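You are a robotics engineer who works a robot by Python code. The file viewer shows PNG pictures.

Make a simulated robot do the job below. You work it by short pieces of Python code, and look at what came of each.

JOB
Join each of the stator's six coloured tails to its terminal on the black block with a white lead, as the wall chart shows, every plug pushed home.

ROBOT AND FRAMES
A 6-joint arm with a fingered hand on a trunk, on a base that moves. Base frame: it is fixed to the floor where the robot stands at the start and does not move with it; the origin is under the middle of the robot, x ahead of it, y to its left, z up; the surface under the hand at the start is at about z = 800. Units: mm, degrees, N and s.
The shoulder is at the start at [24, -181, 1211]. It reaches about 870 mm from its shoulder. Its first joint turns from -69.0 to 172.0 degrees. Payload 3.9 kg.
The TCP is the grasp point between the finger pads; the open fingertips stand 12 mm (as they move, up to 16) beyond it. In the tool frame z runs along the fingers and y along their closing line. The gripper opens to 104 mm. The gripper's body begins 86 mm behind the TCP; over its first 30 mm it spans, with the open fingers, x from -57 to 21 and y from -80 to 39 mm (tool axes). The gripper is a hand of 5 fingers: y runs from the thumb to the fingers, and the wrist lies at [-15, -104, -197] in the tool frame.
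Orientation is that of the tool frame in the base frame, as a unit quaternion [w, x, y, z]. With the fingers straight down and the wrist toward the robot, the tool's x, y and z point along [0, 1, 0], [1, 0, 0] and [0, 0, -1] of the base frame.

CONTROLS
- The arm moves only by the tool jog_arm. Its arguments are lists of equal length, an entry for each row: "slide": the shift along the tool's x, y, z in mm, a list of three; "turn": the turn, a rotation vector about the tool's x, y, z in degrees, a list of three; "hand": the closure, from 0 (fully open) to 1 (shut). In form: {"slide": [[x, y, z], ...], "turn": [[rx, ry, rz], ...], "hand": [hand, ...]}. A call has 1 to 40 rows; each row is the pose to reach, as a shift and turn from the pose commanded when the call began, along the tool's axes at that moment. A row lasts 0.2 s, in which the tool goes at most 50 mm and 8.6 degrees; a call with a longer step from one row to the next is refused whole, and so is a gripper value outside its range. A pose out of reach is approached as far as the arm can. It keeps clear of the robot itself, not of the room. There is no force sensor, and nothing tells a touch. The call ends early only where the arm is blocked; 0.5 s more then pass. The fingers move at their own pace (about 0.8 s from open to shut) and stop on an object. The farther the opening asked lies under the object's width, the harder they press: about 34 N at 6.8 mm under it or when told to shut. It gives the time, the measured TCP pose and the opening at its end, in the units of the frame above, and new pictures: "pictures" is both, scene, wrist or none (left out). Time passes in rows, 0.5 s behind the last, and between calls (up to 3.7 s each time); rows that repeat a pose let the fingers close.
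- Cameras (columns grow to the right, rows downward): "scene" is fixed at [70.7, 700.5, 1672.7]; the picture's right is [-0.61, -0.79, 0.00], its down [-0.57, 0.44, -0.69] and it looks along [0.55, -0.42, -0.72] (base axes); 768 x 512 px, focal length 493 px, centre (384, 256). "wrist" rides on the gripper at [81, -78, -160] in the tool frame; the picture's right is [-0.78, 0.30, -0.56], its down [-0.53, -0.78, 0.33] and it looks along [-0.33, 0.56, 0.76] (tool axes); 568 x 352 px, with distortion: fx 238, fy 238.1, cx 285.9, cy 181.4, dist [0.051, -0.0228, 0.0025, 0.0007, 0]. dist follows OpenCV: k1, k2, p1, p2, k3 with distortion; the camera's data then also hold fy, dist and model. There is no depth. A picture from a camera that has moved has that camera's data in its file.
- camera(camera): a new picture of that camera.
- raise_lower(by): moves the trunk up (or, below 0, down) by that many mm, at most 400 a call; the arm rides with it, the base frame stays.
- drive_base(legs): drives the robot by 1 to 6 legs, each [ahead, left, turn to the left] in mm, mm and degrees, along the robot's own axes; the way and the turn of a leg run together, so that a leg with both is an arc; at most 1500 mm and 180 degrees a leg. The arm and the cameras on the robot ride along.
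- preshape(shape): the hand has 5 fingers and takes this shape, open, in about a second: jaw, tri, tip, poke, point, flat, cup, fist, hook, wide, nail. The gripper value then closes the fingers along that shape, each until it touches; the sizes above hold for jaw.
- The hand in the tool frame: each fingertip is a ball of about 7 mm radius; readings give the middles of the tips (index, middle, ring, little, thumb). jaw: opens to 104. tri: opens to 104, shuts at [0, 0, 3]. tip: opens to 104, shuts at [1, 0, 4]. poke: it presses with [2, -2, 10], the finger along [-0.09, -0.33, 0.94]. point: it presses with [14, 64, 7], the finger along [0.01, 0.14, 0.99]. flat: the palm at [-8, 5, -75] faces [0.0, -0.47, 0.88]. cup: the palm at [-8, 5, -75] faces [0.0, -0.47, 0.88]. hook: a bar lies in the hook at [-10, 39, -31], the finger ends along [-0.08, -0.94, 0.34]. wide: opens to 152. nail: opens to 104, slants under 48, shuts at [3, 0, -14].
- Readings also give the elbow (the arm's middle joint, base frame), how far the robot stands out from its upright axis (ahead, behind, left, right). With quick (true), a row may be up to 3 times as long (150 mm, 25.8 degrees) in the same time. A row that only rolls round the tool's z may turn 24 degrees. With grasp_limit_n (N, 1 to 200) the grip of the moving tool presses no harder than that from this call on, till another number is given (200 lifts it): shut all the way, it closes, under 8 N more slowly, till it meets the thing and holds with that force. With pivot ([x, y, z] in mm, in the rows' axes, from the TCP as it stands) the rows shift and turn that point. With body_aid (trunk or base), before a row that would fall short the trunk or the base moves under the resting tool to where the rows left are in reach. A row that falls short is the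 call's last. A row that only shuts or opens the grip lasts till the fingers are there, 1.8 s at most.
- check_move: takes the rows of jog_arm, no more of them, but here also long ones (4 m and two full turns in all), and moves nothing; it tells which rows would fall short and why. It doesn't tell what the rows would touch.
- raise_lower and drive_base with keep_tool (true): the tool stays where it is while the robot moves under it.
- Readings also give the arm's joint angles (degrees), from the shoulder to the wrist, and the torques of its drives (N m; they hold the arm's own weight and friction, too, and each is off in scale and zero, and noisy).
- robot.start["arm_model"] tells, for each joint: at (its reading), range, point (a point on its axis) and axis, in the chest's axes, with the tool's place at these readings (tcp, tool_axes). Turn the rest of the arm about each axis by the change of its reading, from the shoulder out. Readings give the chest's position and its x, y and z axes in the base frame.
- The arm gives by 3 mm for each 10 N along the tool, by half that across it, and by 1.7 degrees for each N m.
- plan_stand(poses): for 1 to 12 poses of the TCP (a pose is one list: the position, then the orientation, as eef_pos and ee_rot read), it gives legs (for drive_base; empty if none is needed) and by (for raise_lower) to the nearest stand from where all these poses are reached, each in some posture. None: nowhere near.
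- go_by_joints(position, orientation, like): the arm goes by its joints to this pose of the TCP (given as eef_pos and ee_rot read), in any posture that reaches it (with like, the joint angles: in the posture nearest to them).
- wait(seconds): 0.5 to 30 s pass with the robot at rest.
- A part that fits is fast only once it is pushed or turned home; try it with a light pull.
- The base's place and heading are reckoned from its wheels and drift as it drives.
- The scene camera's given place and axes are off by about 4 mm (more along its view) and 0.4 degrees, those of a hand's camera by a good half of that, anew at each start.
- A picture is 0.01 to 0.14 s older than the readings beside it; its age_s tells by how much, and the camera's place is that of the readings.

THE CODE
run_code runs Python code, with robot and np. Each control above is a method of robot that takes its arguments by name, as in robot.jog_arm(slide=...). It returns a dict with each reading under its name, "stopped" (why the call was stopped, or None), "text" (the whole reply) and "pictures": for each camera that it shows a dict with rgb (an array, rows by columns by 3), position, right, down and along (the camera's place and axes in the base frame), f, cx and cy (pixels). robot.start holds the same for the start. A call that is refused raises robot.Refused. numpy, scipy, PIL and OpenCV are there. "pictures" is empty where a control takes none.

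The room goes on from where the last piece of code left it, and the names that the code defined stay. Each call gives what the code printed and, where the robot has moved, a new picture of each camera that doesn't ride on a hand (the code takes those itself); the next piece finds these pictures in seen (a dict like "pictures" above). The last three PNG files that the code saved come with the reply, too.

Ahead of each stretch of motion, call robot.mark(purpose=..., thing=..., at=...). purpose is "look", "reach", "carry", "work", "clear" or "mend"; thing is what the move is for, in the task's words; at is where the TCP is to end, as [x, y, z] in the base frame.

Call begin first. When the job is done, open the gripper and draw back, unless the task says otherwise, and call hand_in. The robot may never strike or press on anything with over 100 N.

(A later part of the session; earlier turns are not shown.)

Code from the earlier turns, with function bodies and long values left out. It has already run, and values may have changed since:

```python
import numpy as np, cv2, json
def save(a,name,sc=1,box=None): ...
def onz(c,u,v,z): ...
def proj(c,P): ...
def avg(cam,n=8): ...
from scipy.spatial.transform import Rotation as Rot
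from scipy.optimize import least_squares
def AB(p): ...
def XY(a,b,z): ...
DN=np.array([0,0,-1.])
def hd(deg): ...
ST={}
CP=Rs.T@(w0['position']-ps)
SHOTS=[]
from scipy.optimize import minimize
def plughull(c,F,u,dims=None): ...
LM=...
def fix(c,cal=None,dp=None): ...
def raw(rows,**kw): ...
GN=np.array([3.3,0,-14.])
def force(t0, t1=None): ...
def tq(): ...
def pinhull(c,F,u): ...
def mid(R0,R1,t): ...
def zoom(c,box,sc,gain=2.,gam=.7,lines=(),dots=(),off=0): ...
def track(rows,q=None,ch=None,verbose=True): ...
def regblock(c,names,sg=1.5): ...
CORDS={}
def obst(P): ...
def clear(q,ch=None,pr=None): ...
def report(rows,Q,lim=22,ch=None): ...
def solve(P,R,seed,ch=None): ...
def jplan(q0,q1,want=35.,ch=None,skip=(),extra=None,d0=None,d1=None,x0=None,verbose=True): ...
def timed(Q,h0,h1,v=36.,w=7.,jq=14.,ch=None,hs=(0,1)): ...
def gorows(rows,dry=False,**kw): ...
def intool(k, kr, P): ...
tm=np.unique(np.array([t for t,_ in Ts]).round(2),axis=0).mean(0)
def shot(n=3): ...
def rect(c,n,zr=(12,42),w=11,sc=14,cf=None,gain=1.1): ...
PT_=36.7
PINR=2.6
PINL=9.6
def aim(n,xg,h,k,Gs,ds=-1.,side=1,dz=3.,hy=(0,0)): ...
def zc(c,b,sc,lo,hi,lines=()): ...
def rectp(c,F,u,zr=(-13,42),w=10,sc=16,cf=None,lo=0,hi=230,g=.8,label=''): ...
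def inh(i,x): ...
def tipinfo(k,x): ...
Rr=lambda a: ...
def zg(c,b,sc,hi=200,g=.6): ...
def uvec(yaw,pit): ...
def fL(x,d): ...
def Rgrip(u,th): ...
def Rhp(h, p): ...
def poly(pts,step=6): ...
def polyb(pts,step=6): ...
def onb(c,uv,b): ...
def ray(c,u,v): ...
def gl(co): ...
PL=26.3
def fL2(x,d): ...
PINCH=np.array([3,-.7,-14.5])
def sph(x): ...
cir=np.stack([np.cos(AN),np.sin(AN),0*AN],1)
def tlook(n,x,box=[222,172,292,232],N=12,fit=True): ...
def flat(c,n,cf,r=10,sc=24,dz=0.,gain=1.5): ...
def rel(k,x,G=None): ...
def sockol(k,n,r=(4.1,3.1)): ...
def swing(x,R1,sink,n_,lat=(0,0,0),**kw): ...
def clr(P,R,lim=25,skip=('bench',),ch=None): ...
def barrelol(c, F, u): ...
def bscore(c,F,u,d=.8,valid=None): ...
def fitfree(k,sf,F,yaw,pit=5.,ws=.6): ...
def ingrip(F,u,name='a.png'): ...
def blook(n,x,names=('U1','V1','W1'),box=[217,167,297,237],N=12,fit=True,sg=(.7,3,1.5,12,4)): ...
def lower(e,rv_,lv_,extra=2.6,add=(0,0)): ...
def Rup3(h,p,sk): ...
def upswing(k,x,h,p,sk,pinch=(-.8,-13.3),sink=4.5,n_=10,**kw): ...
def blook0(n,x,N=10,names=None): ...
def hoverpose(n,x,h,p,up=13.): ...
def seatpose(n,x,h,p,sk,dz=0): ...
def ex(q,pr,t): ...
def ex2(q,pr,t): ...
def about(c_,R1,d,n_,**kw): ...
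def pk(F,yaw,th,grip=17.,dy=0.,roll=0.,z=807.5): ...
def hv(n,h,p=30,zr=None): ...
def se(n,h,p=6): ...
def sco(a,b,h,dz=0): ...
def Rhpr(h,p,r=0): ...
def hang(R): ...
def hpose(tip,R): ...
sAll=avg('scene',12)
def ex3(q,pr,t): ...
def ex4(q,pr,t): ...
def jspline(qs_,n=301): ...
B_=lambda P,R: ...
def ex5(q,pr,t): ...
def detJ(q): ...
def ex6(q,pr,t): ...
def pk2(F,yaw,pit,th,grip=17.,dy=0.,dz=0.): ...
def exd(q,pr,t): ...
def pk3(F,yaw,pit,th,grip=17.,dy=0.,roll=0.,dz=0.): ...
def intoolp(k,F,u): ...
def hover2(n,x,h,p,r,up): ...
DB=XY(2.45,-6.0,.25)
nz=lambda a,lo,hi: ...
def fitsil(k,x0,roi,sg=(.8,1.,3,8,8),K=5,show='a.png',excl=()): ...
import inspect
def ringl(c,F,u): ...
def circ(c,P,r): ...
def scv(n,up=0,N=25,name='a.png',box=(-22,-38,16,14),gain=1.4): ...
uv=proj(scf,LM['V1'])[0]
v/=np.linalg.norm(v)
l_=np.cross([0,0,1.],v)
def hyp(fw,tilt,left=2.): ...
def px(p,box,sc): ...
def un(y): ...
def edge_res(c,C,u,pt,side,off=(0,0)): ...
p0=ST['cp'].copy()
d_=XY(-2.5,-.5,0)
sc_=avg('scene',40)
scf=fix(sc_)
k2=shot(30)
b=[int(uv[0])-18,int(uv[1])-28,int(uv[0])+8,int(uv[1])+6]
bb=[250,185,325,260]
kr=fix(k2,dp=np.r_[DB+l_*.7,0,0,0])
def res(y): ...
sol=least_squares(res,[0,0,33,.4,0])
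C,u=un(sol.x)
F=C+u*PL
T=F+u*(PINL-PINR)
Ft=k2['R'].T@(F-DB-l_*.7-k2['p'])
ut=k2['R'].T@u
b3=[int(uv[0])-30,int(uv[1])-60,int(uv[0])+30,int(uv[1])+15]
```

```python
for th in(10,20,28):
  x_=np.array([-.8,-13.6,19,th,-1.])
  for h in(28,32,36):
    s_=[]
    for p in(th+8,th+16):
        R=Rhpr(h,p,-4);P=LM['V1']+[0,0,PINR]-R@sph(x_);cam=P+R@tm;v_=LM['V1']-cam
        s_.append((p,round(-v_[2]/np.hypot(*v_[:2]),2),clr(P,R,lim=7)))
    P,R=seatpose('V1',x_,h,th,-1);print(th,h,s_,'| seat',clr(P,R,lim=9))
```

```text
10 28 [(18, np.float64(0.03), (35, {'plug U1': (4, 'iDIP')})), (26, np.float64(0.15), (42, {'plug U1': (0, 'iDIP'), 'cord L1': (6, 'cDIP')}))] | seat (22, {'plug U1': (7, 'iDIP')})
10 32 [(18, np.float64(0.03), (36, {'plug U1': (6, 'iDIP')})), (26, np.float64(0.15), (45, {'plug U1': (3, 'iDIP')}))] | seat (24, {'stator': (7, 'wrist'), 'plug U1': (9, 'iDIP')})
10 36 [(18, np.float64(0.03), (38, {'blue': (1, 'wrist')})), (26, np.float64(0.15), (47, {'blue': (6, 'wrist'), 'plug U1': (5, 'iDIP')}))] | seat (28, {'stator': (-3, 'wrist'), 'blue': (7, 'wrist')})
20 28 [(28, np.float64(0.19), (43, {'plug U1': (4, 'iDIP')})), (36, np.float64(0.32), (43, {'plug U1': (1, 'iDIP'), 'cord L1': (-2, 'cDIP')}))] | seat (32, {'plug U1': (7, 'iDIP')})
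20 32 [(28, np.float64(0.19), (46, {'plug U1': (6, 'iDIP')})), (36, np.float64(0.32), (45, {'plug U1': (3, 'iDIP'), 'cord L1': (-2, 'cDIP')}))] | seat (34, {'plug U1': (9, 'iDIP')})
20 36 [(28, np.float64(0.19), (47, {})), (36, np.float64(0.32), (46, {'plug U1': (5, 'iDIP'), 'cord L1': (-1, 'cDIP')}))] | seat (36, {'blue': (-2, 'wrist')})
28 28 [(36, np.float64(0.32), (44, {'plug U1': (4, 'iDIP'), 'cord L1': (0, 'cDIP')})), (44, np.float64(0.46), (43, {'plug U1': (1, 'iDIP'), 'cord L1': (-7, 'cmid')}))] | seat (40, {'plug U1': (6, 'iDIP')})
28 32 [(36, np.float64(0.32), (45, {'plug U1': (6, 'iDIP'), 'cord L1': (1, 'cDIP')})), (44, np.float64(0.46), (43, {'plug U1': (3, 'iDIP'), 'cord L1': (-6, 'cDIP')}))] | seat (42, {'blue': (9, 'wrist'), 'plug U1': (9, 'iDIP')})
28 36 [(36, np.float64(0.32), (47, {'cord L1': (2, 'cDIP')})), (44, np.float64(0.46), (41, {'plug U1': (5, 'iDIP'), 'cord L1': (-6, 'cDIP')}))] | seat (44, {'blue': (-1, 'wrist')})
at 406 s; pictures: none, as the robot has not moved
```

```python
Fh=np.array([9.5,-1.8,-3.5]);uh=np.array([.885,-.1,.455]);uh/=np.linalg.norm(uh)
def laypose(a,b_,yaw,z=808.,th=27.):
    R=Rgrip(hd(yaw),th);return XY(a,b_,z)-R@Fh,R
for a in(640,665):
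  for b_ in(240,270):
    for yaw in(100,120,140):
        P,R=laypose(a,b_,yaw);print(a,b_,yaw,clr(P,R,lim=40))
print(ST['q'],detJ(ST['q']));print({n:np.round([AB(p) for p in c[::max(1,len(c)//6)]]).tolist() for n,c in CORDS.items() if n=='V2'})
```

```text
640 240 100 (16, {'block': (38, 'iprox'), 'stator': (31, 'cMCP')})
640 240 120 (31, {'block': (29, 'iMCP'), 'stator': (20, 'palm')})
640 240 140 (43, {'block': (17, 'cMCP'), 'stator': (8, 'flange2'), 'pink': (28, 'wrist'), 'blue': (32, 'flange2'), 'cord V2': (31, 'flange2')})
640 270 100 (11, {'block': (35, 'iPIP')})
640 270 120 (26, {'block': (22, 'cMCP'), 'stator': (40, 'palm')})
640 270 140 (38, {'block': (1, 'palm'), 'stator': (15, 'wrist'), 'pink': (39, 'wrist'), 'blue': (27, 'wrist'), 'cord V2': (37, 'flange2')})
665 240 100 (22, {'block': (17, 'iPIP'), 'stator': (10, 'cMCP')})
665 240 120 (35, {'block': (6, 'iMCP'), 'stator': (1, 'palm'), 'cord V2': (36, 'palm')})
665 240 140 (46, {'block': (0, 'iMCP'), 'stator': (-17, 'flange2'), 'pink': (4, 'wrist'), 'blue': (7, 'flange2'), 'cord V2': (8, 'flange2')})
665 270 100 (17, {'block': (10, 'iPIP'), 'stator': (30, 'cMCP')})
665 270 120 (31, {'block': (1, 'cMCP'), 'stator': (24, 'palm')})
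665 270 140 (42, {'block': (-16, 'palm'), 'stator': (-7, 'flange2'), 'pink': (18, 'wrist'), 'blue': (2, 'wrist'), 'cord V2': (15, 'flange2')})
[  13.    22.1   97.1   63.7  -30.  -125.8] -0.6312237373407584
{'V2': [[853.0, 70.0, 938.0], [825.0, 38.0, 980.0], [784.0, -5.0, 952.0], [745.0, -44.0, 916.0], [712.0, -81.0, 872.0], [678.0, -121.0, 833.0], [634.0, -162.0, 808.0]]}
at 406 s; pictures: none, as the robot has not moved
```

```python
Pl,Rl=laypose(635,255,115);sgn=-1
Ph=Pl+[0,0,14]
b_=B_(Ph,Rl);print(b_ if not isinstance(b_,tuple) else b_[:2])
```

```text
[  4.3  15.7 106.7  22.  -64.1  32.7]
at 406 s; pictures: none, as the robot has not moved
```

```python
Pl,Rl=laypose(630,255,120);Ph=Pl+[0,0,14]
q0=solve(ST['cp'],ST['cR'],ST['q']);q1=B_(Ph,Rl)
qa=solve(ST['cp']-hd(29)*50+[0,0,8],ST['cR'],q0)
ex=lambda q,pr,t:[150*max(0,.12-sgn*detJ(q))]
Qb=jplan(qa,q1,want=30,extra=ex,d0=-hd(29),d1=DN)
Qs=jspline([q0,(q0+qa)/2,qa]+[Qb[i] for i in(30,60,90,120,150,175,200)])
rows=timed(Qs,1.,1.,v=26,w=6.,jq=11)
Q=gorows(rows,dry=True)
yt=LM['yellow']+[0,0,37]
for p,R,_ in rows[::3]:
    F_=p+R@Fh;u_=R@uh;print(AB(F_).round(0),AB(u_*100).round(0),round(np.linalg.norm(F_-36.7*u_-yt)))
```

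```text
via [ -7.   9.  20. -16. -16. -19. -15.  -2.  13. -14.  20.   9.] cost 4.5
rows 28 err 0 maxstep 9.5 margin 24.0 body 17.2 21 min|q6| 28.0 minq4 97.0 end [  4.6  17.5 106.6  27.4 -64.6  28. ]
  near: {'block': (17, 'tmeta', 0), 'stator': (23, 'wrist', 0), 'plug V2': (29, 'tIP', 0), 'plug U1': (13, 'iDIP', 0), 'cord L1': (19, 'iDIP', 0), 'bench': (19, 'itip', 27)}
every row is in reach
fingertips at the last pose, as now bent (base frame): [[567.0, 390.0, 830.0], [582.0, 360.0, 865.0], [592.0, 345.0, 863.0], [601.0, 335.0, 862.0], [555.0, 374.0, 830.0]]
[764. 307. 918.] [ 36.   7. -93.] 271
[710. 276. 927.] [ 32.   2. -95.] 256
[681. 250. 914.] [   5.   -4. -100.] 245
[664. 240. 899.] [-22.   5. -97.] 243
[650. 237. 884.] [-44.  19. -88.] 247
[639. 239. 870.] [-61.  34. -72.] 255
[632. 243. 856.] [-70.  50. -51.] 268
[628. 249. 842.] [-71.  64. -29.] 283
[628. 254. 829.] [-65.  75.  -9.] 297
[630. 255. 822.] [-59.  81.  -0.] 303
at 406 s; pictures: scene
```

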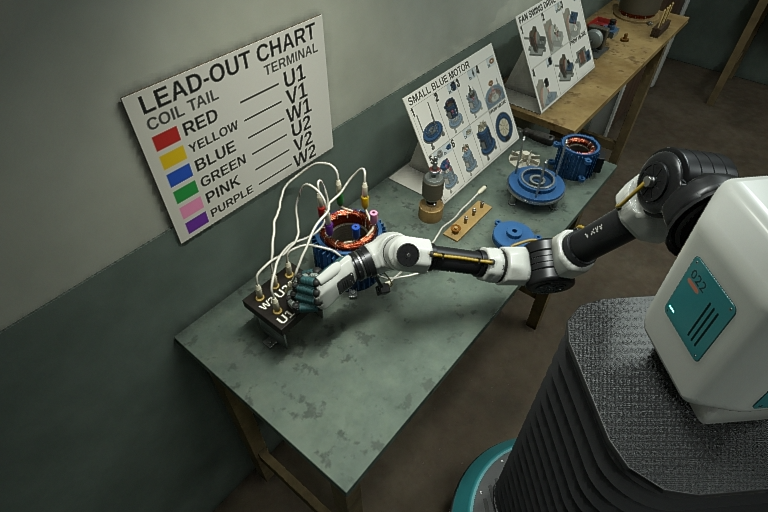

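```python
robot.mark(purpose='mend',thing='white lead plug, laid on the bench for a new grip',at=Pl.tolist())
gorows(rows)
k=shot(10);sc_=avg('scene',10);sf=fix(sc_)
F_=k['p']+k['R']@Fh;u_=k['R']@uh
save(np.hstack([zoom(k,[215,160,335,260],7,gain=1.3),zoom(k,[215,160,335,260],7,gain=1.3,lines=[plughull(fix(k),F_,u_),pinhull(fix(k),F_,u_)])]),'a.png')
uv=proj(sf,F_)[0];b=[int(uv[0])-70,int(uv[1])-150,int(uv[0])+90,int(uv[1])+30];save(zoom(sc_,b,6,gain=1.1,lines=[plughull(sf,F_,u_)]),'b.png')
```

```text
rows 28 err 0 maxstep 9.5 margin 24.0 body 17.2 21 min|q6| 28.0 minq4 97.0 end [  4.6  17.5 106.6  27.4 -64.6  28. ]
  near: {'block': (17, 'tmeta', 0), 'stator': (23, 'wrist', 0), 'plug V2': (29, 'tIP', 0), 'plug U1': (13, 'iDIP', 0), 'cord L1': (19, 'iDIP', 0), 'bench': (19, 'itip', 27)}
t 411.9 stopped None pos [560.3, 384.6, 816.5] AB [632.9 247.6 816.5] gap 0.1 tips [5.2, 3.2, -15.1] [0.9, -6.5, -16.3] 
  q [4.0, 17.9, 0.0, 107.9, 27.4, -65.2, 28.5] tq [8.09, 6.05, 0.59, 6.35, -0.61, 0.96, -0.03] chest [74.6, 87.9, 1239.3]
  miss [-1.3 -2.9  1.5] [-0.1 -0.   0.1]
at 412 s; pictures: scene, a.png, b.png
```

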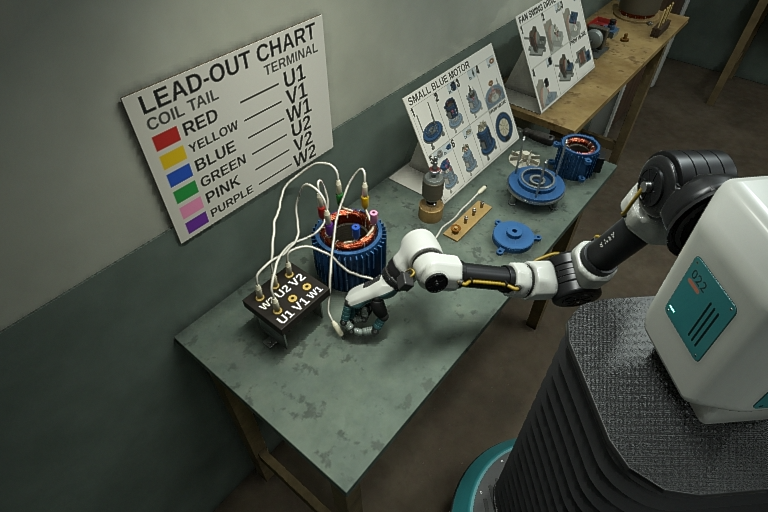

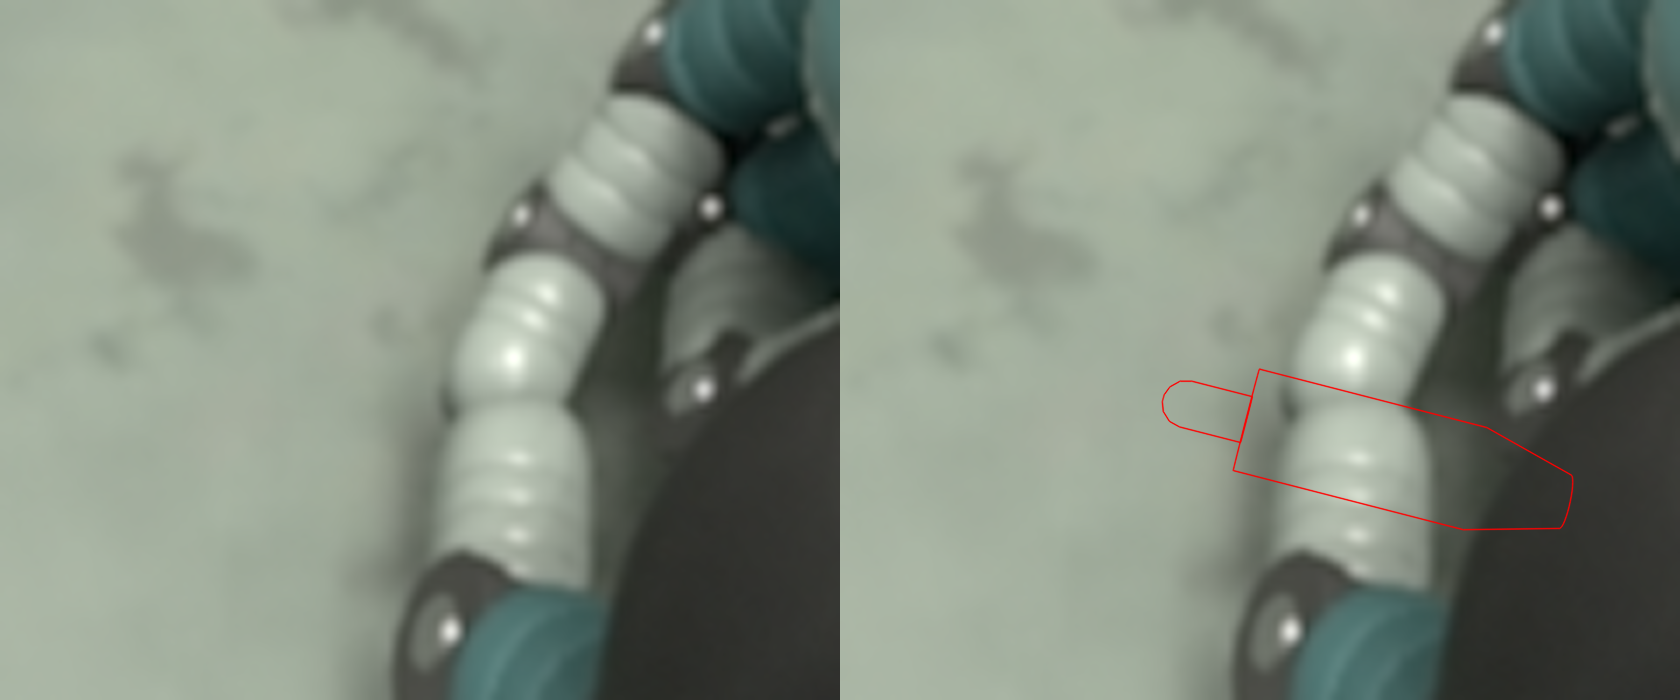

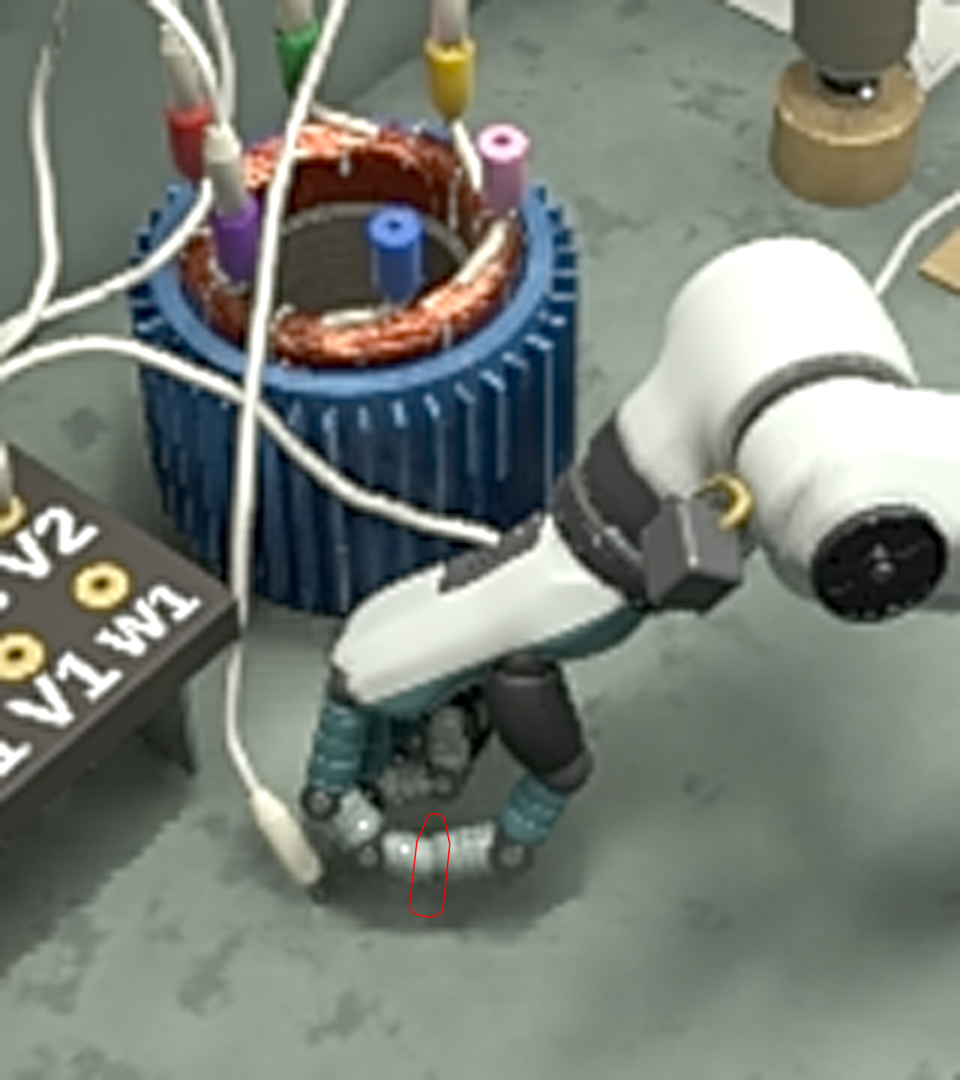

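```python
sc_=avg('scene',30);sf=fix(sc_);k=shot(10)
pf=px((312,878),b,6);pr=px((260,795),b,6)
F0=onz(sf,pf[0],pf[1],808);R0_=onz(sf,pr[0],pr[1],808);print(AB(F0),AB(R0_),np.linalg.norm(F0-R0_));d=AB(F0-R0_);yaw0=np.degrees(np.arctan2(d[1],d[0]));print(yaw0)
print(proj(fix(k),np.array([F0,R0_])))
b4=[int(pf[0])-25,int(pf[1])-45,int(pf[0])+15,int(pf[1])+12]
save(zoom(sc_,b4,16,gain=1.1,lines=[plughull(sf,F0,hd(yaw0))]),'b.png');save(zoom(k,[0,0,568,352],3,gain=1.1,lines=[plughull(fix(k),F0,hd(yaw0))]),'a.png')
```

```text
[673.8 261.6 808. ] [712.5 247.2 808. ] 41.27741954093927
159.6489910419929
[[302.2 190.4]
 [339.7 179.9]]
at 412 s; pictures: b.png, a.png
```

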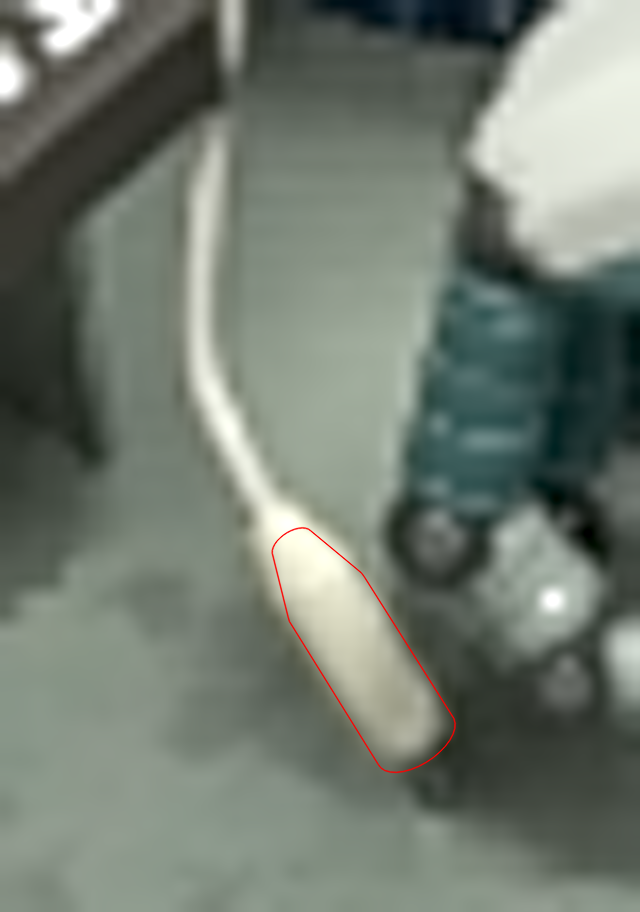

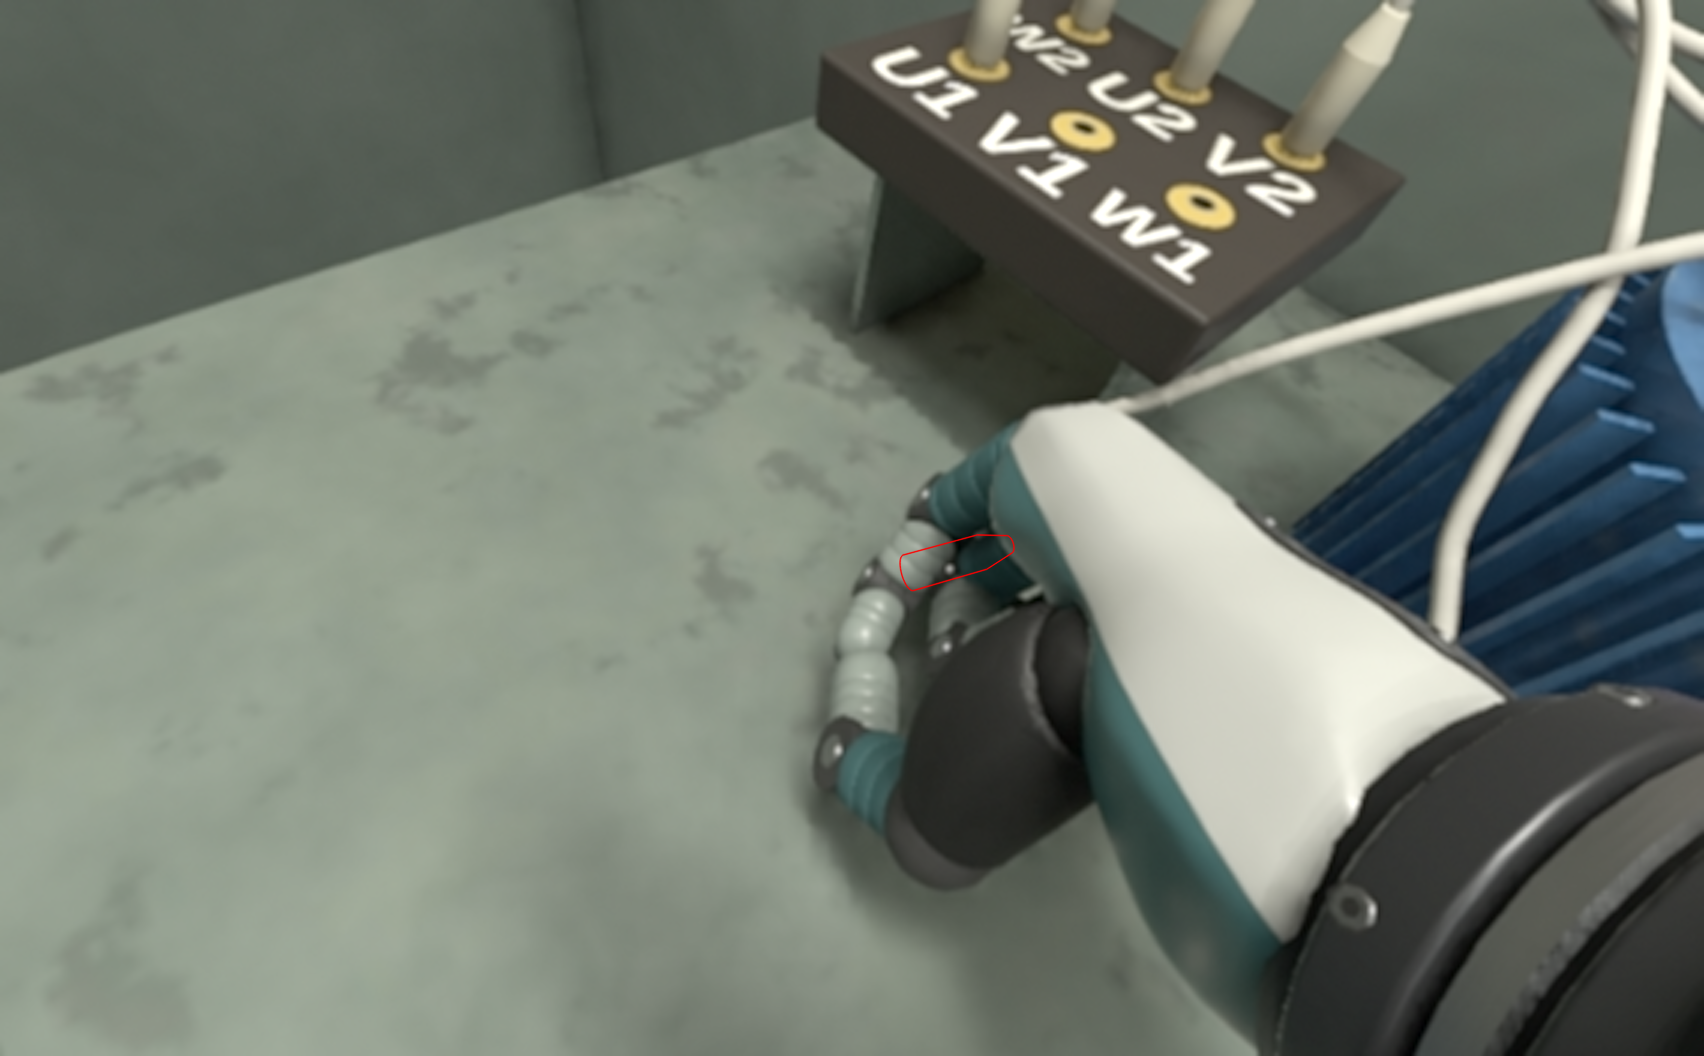

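```python
print(PINCH,GN)
def fitscene(sf,F,yaw,pit):
    def f(x,d):
        u=uvec(x[3],x[4]);F_=XY(x[0],x[1],x[2]);low=min((F_+7*u)[2]-2.6,F_[2]-5.75*np.cos(np.radians(x[4])),(F_-26.3*u)[2]-5.75)
        return -bscore(sf,F_,u,d=d)+.5*((low-802.2)/.5)**2
    x=np.r_[AB(F),yaw,pit]
    for d in(1.5,.8,.8):x=minimize(f,x,args=(d,),method='Nelder-Mead',options=dict(initial_simplex=x+np.vstack([np.zeros(5),np.diag([1.5,1.5,.7,4,4.])*d]),xatol=.03,fatol=.02,maxfev=1500)).x
    print(x.round(1),round(-f(x,.8),1));return XY(*x[:3]),uvec(x[3],x[4]),x[3],x[4]
ims=[]
for pit in(0,15,30):
    F1,u1,y1,p1=fitscene(sf,F0,yaw0+pit*.5,pit);ims.append(zoom(sc_,b4,14,gain=1.1,lines=[plughull(sf,F1,u1),pinhull(sf,F1,u1)]))
save(np.hstack(ims),'b.png')
```

```text
[  3.   -0.7 -14.5] [  3.3   0.  -14. ]
[675.6 261.9 811.  189.6  62.6] 87.0
[675.6 261.9 811.  189.6  62.6] 87.0
[675.6 261.9 811.  189.6  62.6] 87.0
at 412 s; pictures: b.png
```

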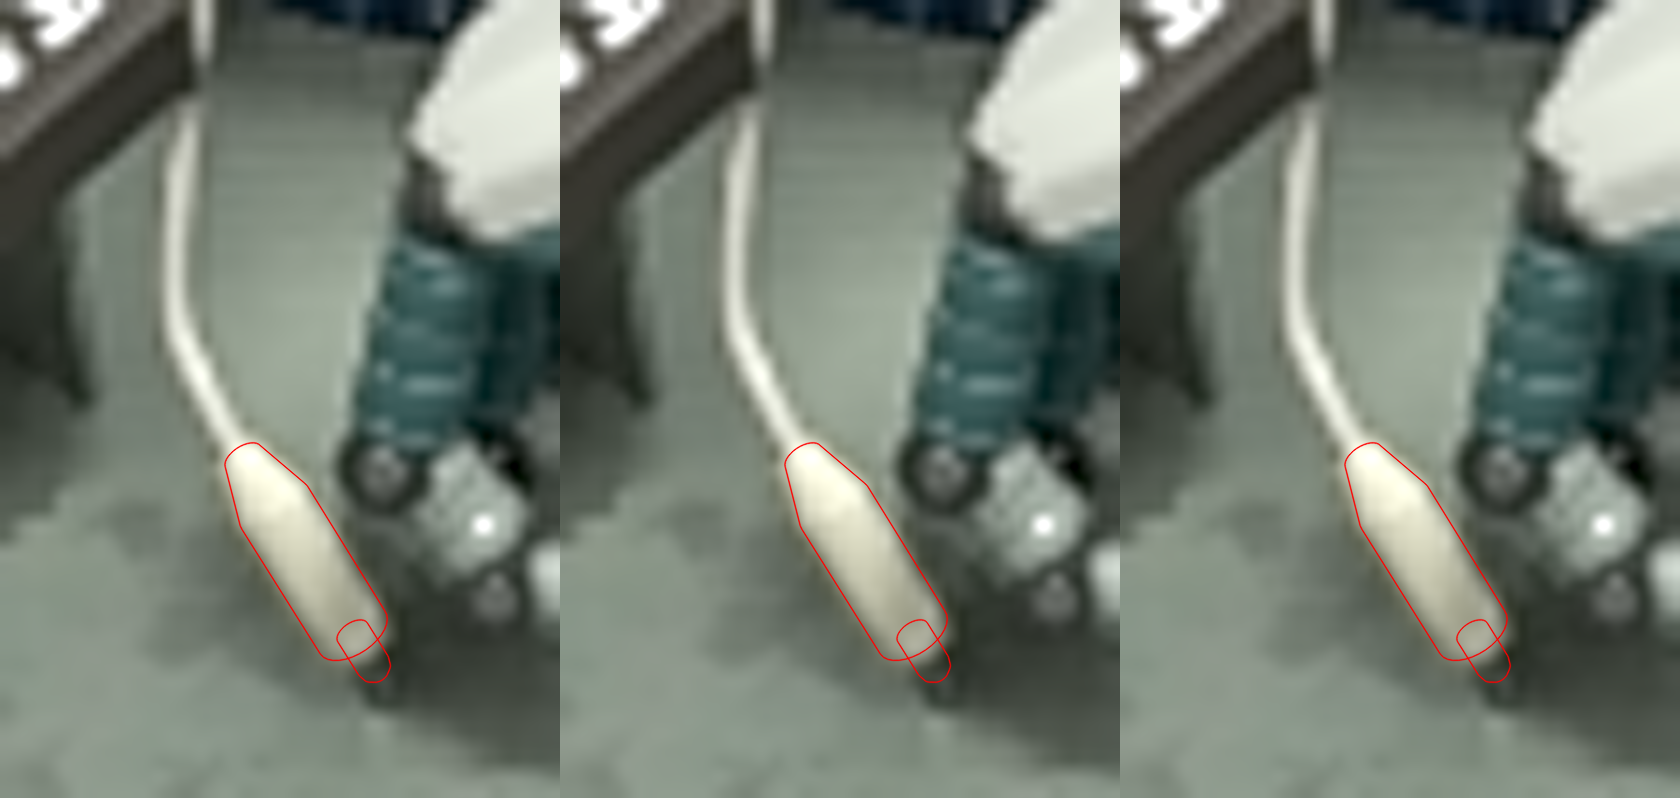

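```python
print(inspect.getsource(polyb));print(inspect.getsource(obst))
kr=fix(k,dp=np.r_[regblock(k,['V1','W1','U1','V2','U2'],sg=6),0,0,0])
wl=np.array([(1120,405),(1180,388),(1260,358),(1340,335),(1450,305),(1600,270),(1704,245)])/3-.5
wl=np.stack([np.interp(np.linspace(0,6,600),range(7),wl[:,j]) for j in(0,1)],1)
CP=[]
for p_ in[(252,785),(240,760),(232,735),(232,690),(237,640),(240,560),(246,470),(254,380),(264,290)]:
    q_=px(p_,b,6)-[.5,0];best_=None
    zs=np.arange(805,1050,.5);P=np.array([onz(sf,q_[0],q_[1],z) for z in zs]);uvs=proj(kr,P);dd=np.linalg.norm(uvs[:,None]-wl[None],axis=2).min(1);i=dd.argmin();print(p_,AB(P[i]).round(0),dd[i].round(1));CP.append(P[i])
```

```text
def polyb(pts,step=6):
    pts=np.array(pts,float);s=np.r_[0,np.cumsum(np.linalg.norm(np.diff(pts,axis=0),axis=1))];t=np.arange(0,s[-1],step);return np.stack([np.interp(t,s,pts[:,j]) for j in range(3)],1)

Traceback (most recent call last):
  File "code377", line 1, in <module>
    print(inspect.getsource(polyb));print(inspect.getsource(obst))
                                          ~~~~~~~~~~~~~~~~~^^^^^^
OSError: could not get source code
at 412 s; pictures: none, as the robot has not moved
```

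```python
kr=fix(k,dp=np.r_[regblock(k,['V1','W1','U1','V2','U2'],sg=6),0,0,0])
wl=np.array([(1120,405),(1180,388),(1260,358),(1340,335),(1450,305),(1600,270),(1704,245)])/3-.5
wl=np.stack([np.interp(np.linspace(0,6,600),range(7),wl[:,j]) for j in(0,1)],1)
CP=[]
for p_ in[(252,785),(240,760),(232,735),(232,690),(237,640),(240,560),(246,470),(254,380),(264,290)]:
    q_=px(p_,b,6)-[.5,0];best_=None
    zs=np.arange(805,1050,.5);P=np.array([onz(sf,q_[0],q_[1],z) for z in zs]);uvs=proj(kr,P);dd=np.linalg.norm(uvs[:,None]-wl[None],axis=2).min(1);i=dd.argmin();print(p_,AB(P[i]).round(0),dd[i].round(1));CP.append(P[i])
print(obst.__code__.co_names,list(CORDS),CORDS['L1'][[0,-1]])
```

```text
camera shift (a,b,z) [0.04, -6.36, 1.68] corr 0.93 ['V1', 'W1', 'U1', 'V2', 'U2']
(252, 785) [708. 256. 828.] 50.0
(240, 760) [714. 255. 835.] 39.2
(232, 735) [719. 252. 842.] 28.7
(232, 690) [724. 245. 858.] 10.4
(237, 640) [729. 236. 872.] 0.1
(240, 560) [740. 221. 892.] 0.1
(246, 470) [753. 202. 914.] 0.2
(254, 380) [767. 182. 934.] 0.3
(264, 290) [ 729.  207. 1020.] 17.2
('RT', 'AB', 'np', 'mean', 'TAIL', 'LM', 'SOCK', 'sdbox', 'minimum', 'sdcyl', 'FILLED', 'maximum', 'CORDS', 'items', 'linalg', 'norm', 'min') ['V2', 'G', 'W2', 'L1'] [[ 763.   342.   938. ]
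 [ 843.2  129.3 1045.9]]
at 412 s; pictures: none, as the robot has not moved
```

```python
F6=XY(675.5,262,810.5);y6,p6=181.,52.
CORDS['L6']=polyb([(672,262,803),(676,262,811),(697,262.5,839),(715,251,856),(729,236,872),(740,221,892),(753,202,914),(767,182,934),(780,150,980),(790,80,1070)])
for th in(15,22,30):
  for roll in(-30,-15,0,15):
    P,R=pk3(F6,y6,p6,th,17,0,roll);z_=AB(R[:,2]*100);print(th,roll,'z',z_.round(0),clr(P,R,lim=25,skip=('cord L6',)))
```

```text
15 -30 z [ 49.  49. -72.] (39, {'bench': (2, 'tIP'), 'block': (13, 'cDIP'), 'stator': (8, 'wrist')})
15 -15 z [ 57.  26. -78.] (31, {'bench': (8, 'tIP'), 'block': (13, 'cDIP')})
15 0 z [ 60.   1. -80.] (18, {'bench': (14, 'itip'), 'block': (12, 'cPIP')})
15 15 z [ 58. -24. -78.] (9, {'bench': (9, 'iDIP'), 'block': (7, 'cPIP')})
22 -30 z [ 39.  47. -79.] (46, {'bench': (2, 'tIP'), 'block': (8, 'cDIP'), 'stator': (-9, 'wrist'), 'pink': (16, 'wrist'), 'blue': (22, 'flange2'), 'cord V2': (19, 'flange2')})
22 -15 z [ 47.  25. -85.] (35, {'bench': (8, 'tIP'), 'block': (8, 'cDIP')})
22 0 z [ 50.   1. -87.] (23, {'bench': (14, 'itip'), 'block': (7, 'cPIP')})
22 15 z [ 48. -23. -85.] (14, {'bench': (9, 'iDIP'), 'block': (3, 'cPIP')})
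30 -30 z [ 28.  44. -86.] (49, {'bench': (3, 'tIP'), 'block': (3, 'ctip'), 'stator': (-20, 'wrist'), 'pink': (-3, 'wrist'), 'blue': (1, 'wrist'), 'cord V2': (6, 'flange2')})
30 -15 z [ 35.  23. -91.] (39, {'bench': (8, 'tIP'), 'block': (4, 'cDIP'), 'stator': (16, 'flange2'), 'blue': (23, 'wrist')})
30 0 z [ 37.   1. -93.] (29, {'bench': (14, 'itip'), 'block': (2, 'cPIP')})
30 15 z [ 36. -22. -91.] (20, {'bench': (9, 'iDIP'), 'block': (0, 'cprox')})
at 412 s; pictures: none, as the robot has not moved
```

```python
Pg,Rg_=pk3(F6,y6,p6,18,17,0,-10);Ph=Pg-30*Rg_[:,2]
q0=solve(ST['cp'],ST['cR'],ST['q']);q1=B_(Ph,Rg_);print(q0,q1,detJ(q0),detJ(q1),clear(q0)['cord L6'],clear(q1)['cord L6'])
Qb=jplan(q0,q1,want=22,extra=ex,d0=XY(-.7,0,.7))
rows=timed(Qb,1.,.76,v=30,w=7.,jq=13,hs=(.2,.8))
Q=gorows(rows,dry=True)
print([AB(p).round(0).tolist() for p,R,_ in rows[::2]])
```

```text
[  4.9  17.5 106.2  27.5 -64.6  27.9] [  7.9  16.2 106.7  31.7 -60.  -61. ] -0.8882060800097253 -0.8732323480391359 (8.699971180688209, 'iPIP') (20.496418484016584, 'itip')
via [-1. -0.  3.  1. -3.  0.  1.  0.  1. -0. -0.  0.] cost 0.2
rows 16 err 0 maxstep 6.7 margin 36.0 body 18.6 3 min|q6| 60.0 minq4 106.0 end [  7.9  16.2 106.7  31.7 -60.  -61. ]
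  near: {'bench': (19, 'itip', 0), 'cord L6': (10, 'iPIP', 0), 'block': (22, 'cPIP', 8)}
every row is in reach
fingertips at the last pose, as now bent (base frame): [[590.0, 403.0, 849.0], [580.0, 389.0, 892.0], [592.0, 389.0, 906.0], [599.0, 390.0, 917.0], [596.0, 395.0, 851.0]]
[[634.0, 250.0, 815.0], [633.0, 250.0, 818.0], [636.0, 251.0, 823.0], [642.0, 252.0, 827.0], [652.0, 254.0, 831.0], [662.0, 257.0, 835.0], [673.0, 259.0, 838.0], [679.0, 260.0, 839.0]]
at 412 s; pictures: scene
```

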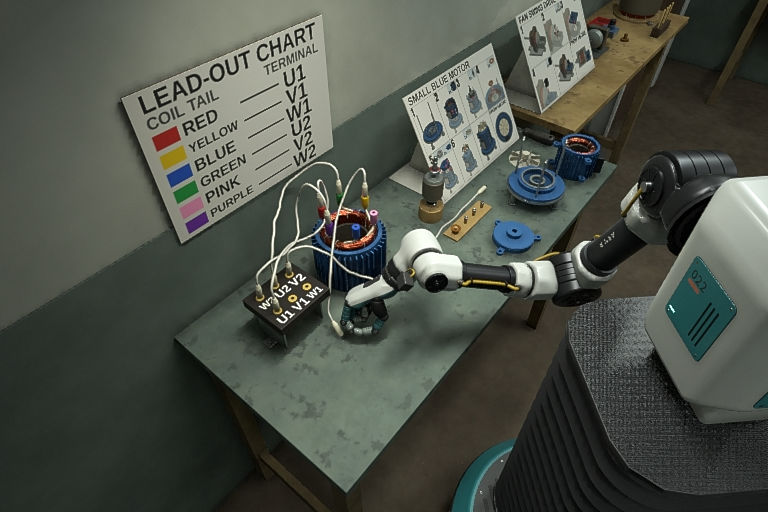

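```python
robot.mark(purpose='reach',thing='free plug of the yellow lead',at=Pg.tolist())
gorows(rows)
k=shot(20);sc_=avg('scene',30);sf=fix(sc_);kf=fix(k,dp=np.r_[DB,0,0,0])
u6=uvec(y6,p6)
save(np.hstack([zoom(k,[215,160,335,270],7,gain=1.3),zoom(k,[215,160,335,270],7,gain=1.3,lines=[plughull(kf,F6,u6),pinhull(kf,F6,u6)])]),'a.png')
save(np.hstack([zoom(sc_,b4,14,gain=1.1),zoom(sc_,b4,14,gain=1.1,lines=[plughull(sf,F6,u6)])]),'b.png')
```

```text
rows 16 err 0 maxstep 6.7 margin 36.0 body 18.6 3 min|q6| 60.0 minq4 106.0 end [  7.9  16.2 106.7  31.7 -60.  -61. ]
  near: {'bench': (19, 'itip', 0), 'cord L6': (10, 'iPIP', 0), 'block': (22, 'cPIP', 8)}
t 415.6 stopped None pos [601.8, 405.4, 840.4] AB [678.  258.5 840.4] gap 24.5 tips [3.1, 19.4, -14.2] [2.0, -20.7, -15.4] 
  q [7.0, 16.5, 0.0, 108.2, 31.7, -60.1, -60.6] tq [7.84, 6.21, 0.41, 6.96, -0.23, 1.14, 0.03] chest [74.6, 88.2, 1239.3]
  miss [-1.6 -2.2  1.7] [ 0.2 -0.1  0.3]
at 416 s; pictures: scene, a.png, b.png
```

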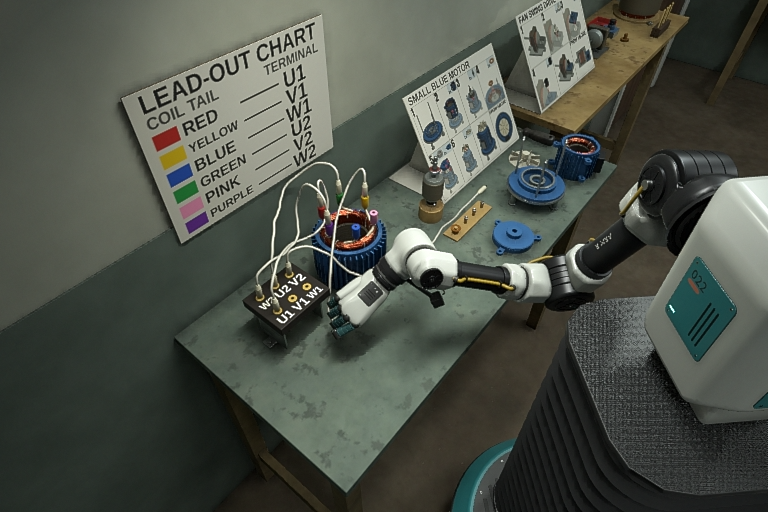

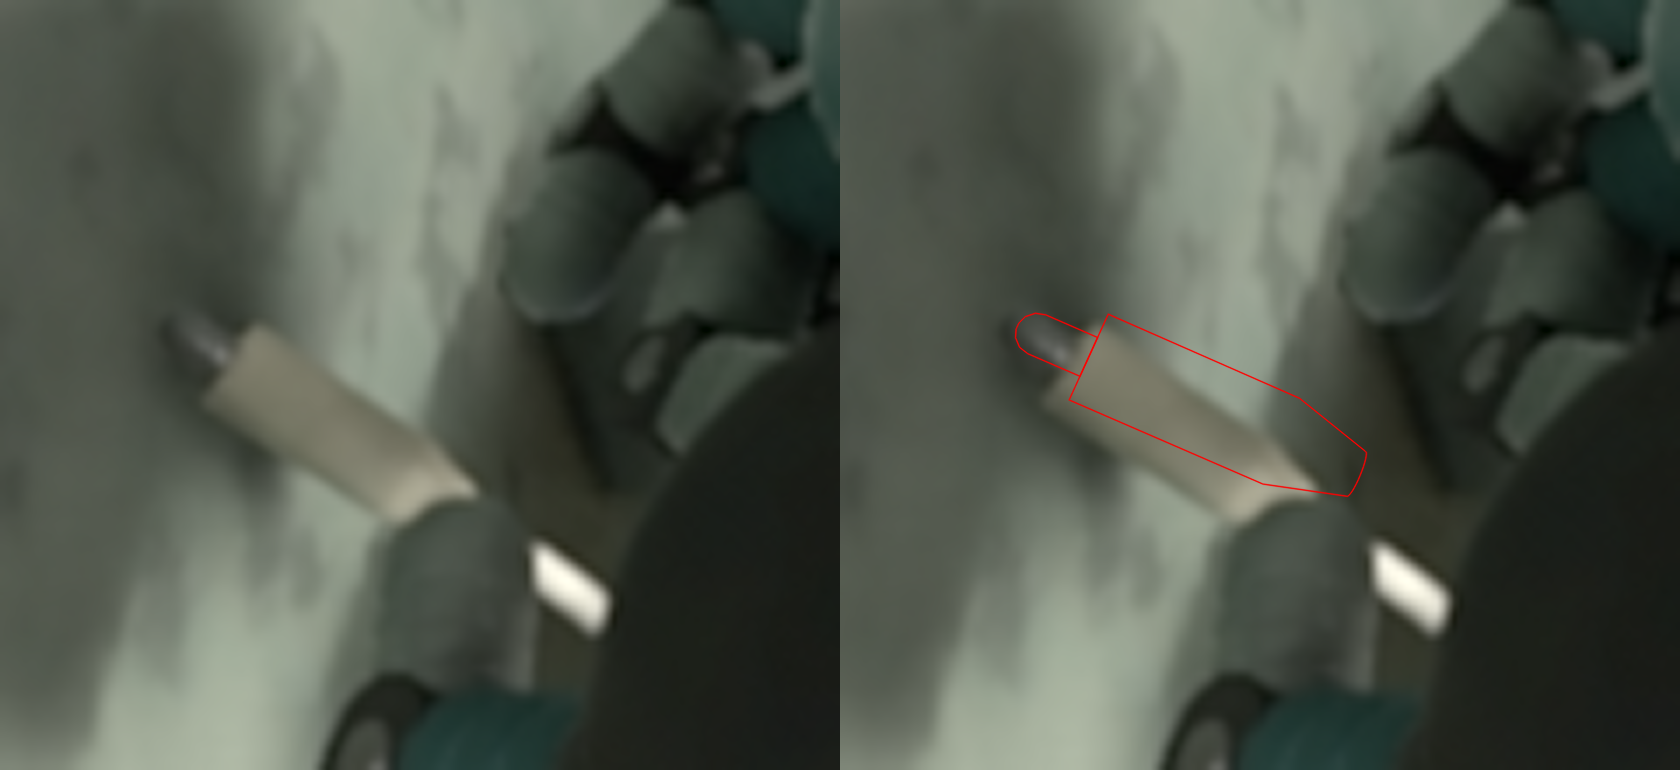

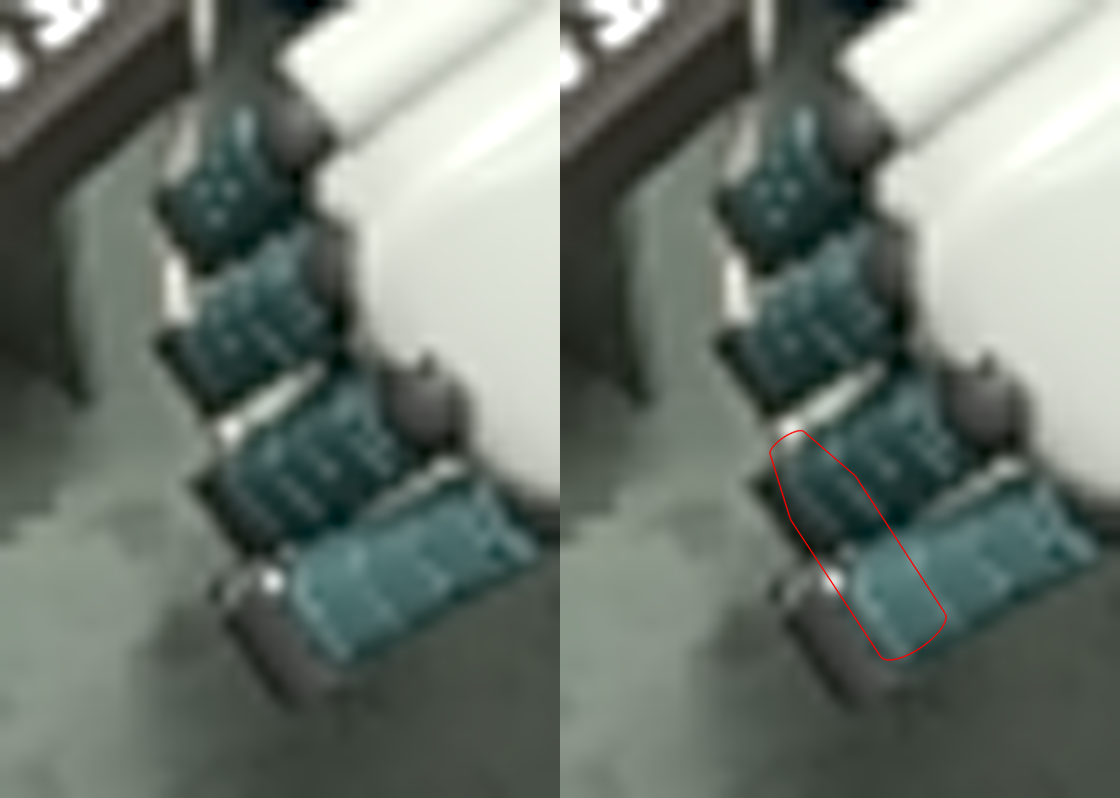

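```python
bw=[215,160,335,270]
sF,sR=proj(sf,np.array([F1,F1-36.7*u1]))
def res(y):
    F=XY(*y[:3]);u=uvec(y[3],y[4]);kf_=fix(k,dp=np.r_[DB+XY(y[5],y[6],0),0,0,0])
    a_,r_=proj(kf_,np.array([F,F-PL*u]));c_=proj(kf_,F-55*u)[0];d=(r_-a_)/np.linalg.norm(r_-a_);n=np.array([-d[1],d[0]])
    s1_,s2_=proj(sf,np.array([F,F-36.7*u]));dd=(sR-sF)/np.linalg.norm(sR-sF);nn=np.array([-dd[1],dd[0]])
    return np.r_[(a_-px((232,362),bw,7))/.4,(r_-px((410,477),bw,7))/.6,(px((570,587),bw,7)-c_)@n/1.5,(s1_-sF)@nn/.25,(s2_-sR)@nn/.25,(s1_-sF)@dd/.6,(s2_-sR)@dd/.8,((F+7*u)[2]-2.6-802.2)/.5,y[5]/2,y[6]/2]
sol=least_squares(res,[675,262,810,175,45,0,0]);y=sol.x;print(y.round(1),sol.fun.round(1),np.sqrt(np.diag(np.linalg.inv(sol.jac.T@sol.jac))).round(1))
F6w=XY(*y[:3]);u6=uvec(y[3],y[4]);y6,p6=y[3],y[4];F6=F6w-DB-XY(y[5],y[6],0)
kf=fix(k)
F7,u7,y7,p7=fitfree(k,None,F6,y6,p6)
save(np.hstack([zoom(k,bw,7,gain=1.3,lines=[plughull(kf,F6,u6),pinhull(kf,F6,u6)]),zoom(k,bw,7,gain=1.3,lines=[plughull(kf,F7,u7),pinhull(kf,F7,u7)])]),'a.png');print(AB(F6))
```

```text
[674.5 261.8 809.4 173.6  43.    0.1   1.6] [ 0.3  0.1 -0.4 -0.1  0.4  0.1  0.1 -1.3  2.1 -0.3  0.   0.8] [1.  0.6 0.5 1.3 1.4 1.1 1. ]
F [670.5 266.  808.9] yaw 182.0 pitch 36.4 scene shift [ 0. -0.] 11.0
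[672.  266.2 809.2]
at 416 s; pictures: a.png
```

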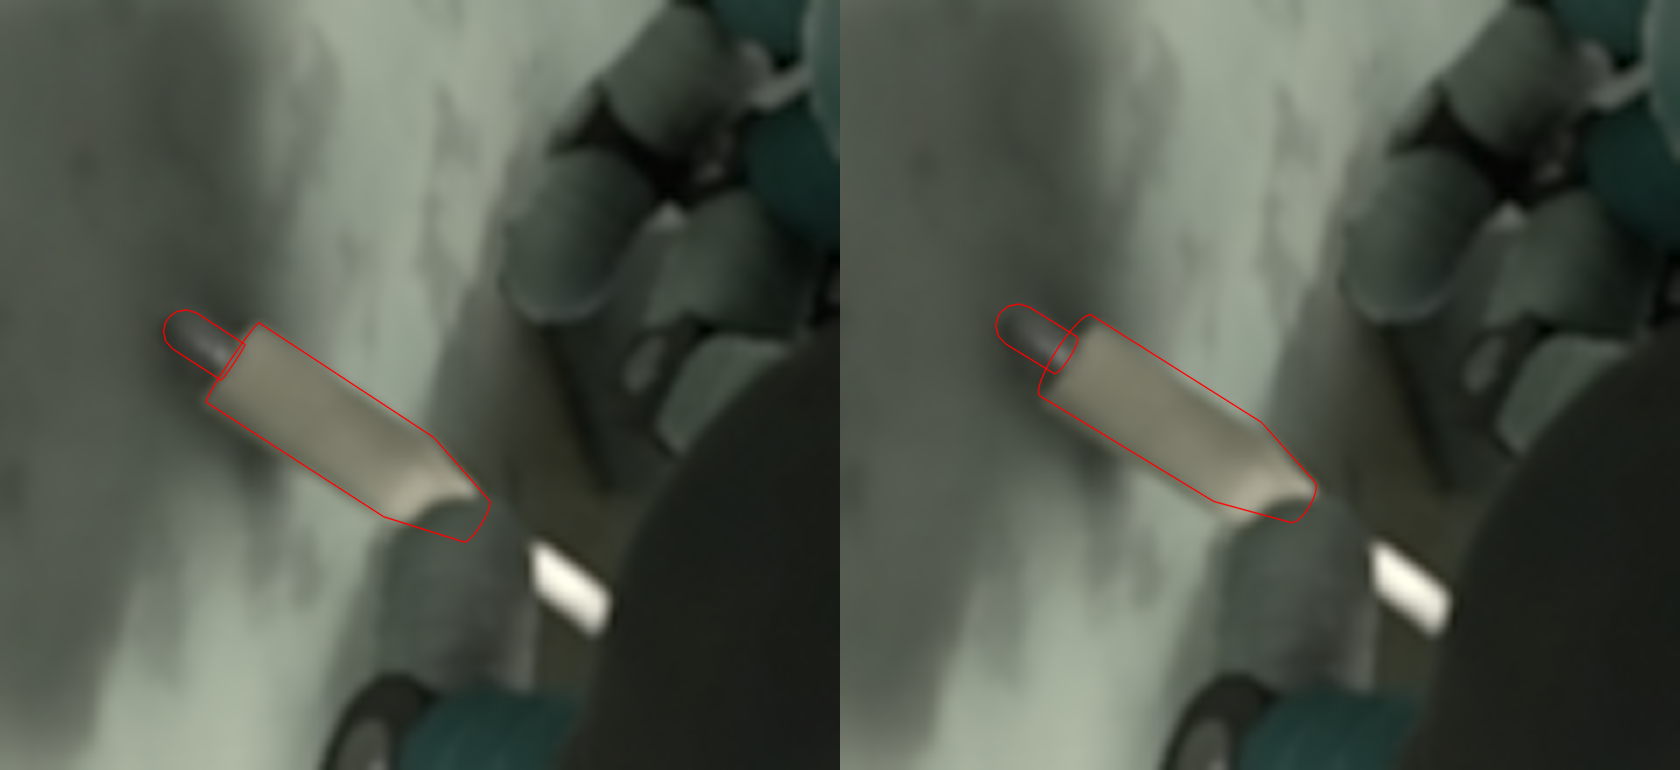

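```python
for th in(14,18,22):
  for roll in(-18,-10):
    P,R=pk3(F6+DB,y6,p6,th,18,0,roll);print(th,roll,clr(P,R,lim=25,skip=('cord L6',)),np.degrees(Rot.from_matrix(R@ST['R'].T).magnitude()).round())
```

```text
14 -18 (32, {'bench': (3, 'tIP'), 'block': (6, 'cDIP')}) 8.0
14 -10 (27, {'bench': (7, 'tIP'), 'block': (4, 'cPIP')}) 10.0
18 -18 (35, {'bench': (3, 'tIP'), 'block': (3, 'cPIP')}) 11.0
18 -10 (30, {'bench': (7, 'tIP'), 'block': (1, 'cPIP')}) 12.0
22 -18 (38, {'bench': (4, 'tIP'), 'block': (1, 'cPIP'), 'stator': (18, 'flange2')}) 14.0
22 -10 (33, {'bench': (7, 'tIP'), 'block': (0, 'cPIP')}) 15.0
at 416 s; pictures: none, as the robot has not moved
```

```python
Pg,Rg_=pk3(F6,y6,p6,14,18,0,-14)
def moveto(Pg,Rg_,hand,k,n=5,**kw):
    p0=ST['cp'].copy();R0=ST['cR'].copy();d=Pg-k['p'];R1=Rg_@k['R'].T@R0;z=Rg_[:,2];ax=z*(d@z);lat=d-ax
    rows=[(p0+lat*min(1,2*(i+1)/n)+ax*(1-(1-(i+1)/n)**1.4)*min(1,.6+.2*i),mid(R0,R1,min(1,2*(i+1)/n)),hand) for i in range(n)]
    Q,ok=track(rows);report(rows,Q,lim=8);assert ok;t0=tq();raw(rows,**kw);print('F',force(t0))
moveto(Pg,Rg_,.76,k)
k=ingrip(F6,u6)
```

```text
rows 5 err 0 maxstep 2.9 margin 38.0 body 18.8 0 min|q6| 54.0 minq4 98.0 end [ 10.3  15.5  98.4  33.5 -54.3 -57.4]
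  near: {'cord L6': (1, 'cDIP', 4), 'bench': (4, 'tIP', 4), 'block': (6, 'cPIP', 4)}
t 416.9 stopped None pos [616.6, 418.5, 810.2] AB [695.4 267.9 810.2] gap 24.5 tips [3.1, 19.4, -14.2] [2.0, -20.7, -15.4] 
  q [9.6, 15.6, 0.0, 99.9, 33.1, -54.9, -57.0] tq [9.18, 5.44, 0.62, 7.26, -0.31, 1.16, -0.02] chest [74.7, 88.3, 1239.3]
  miss [-0.2 -1.9  0.8] [-0.1 -0.2  0.2]
F [-0.1 -0.4 -0.8]
axis at x=3 [  3.   -0.5 -14.9] grip 17.4 pitch 14.1 skew 0.2
at 417 s; pictures: scene, a.png
```

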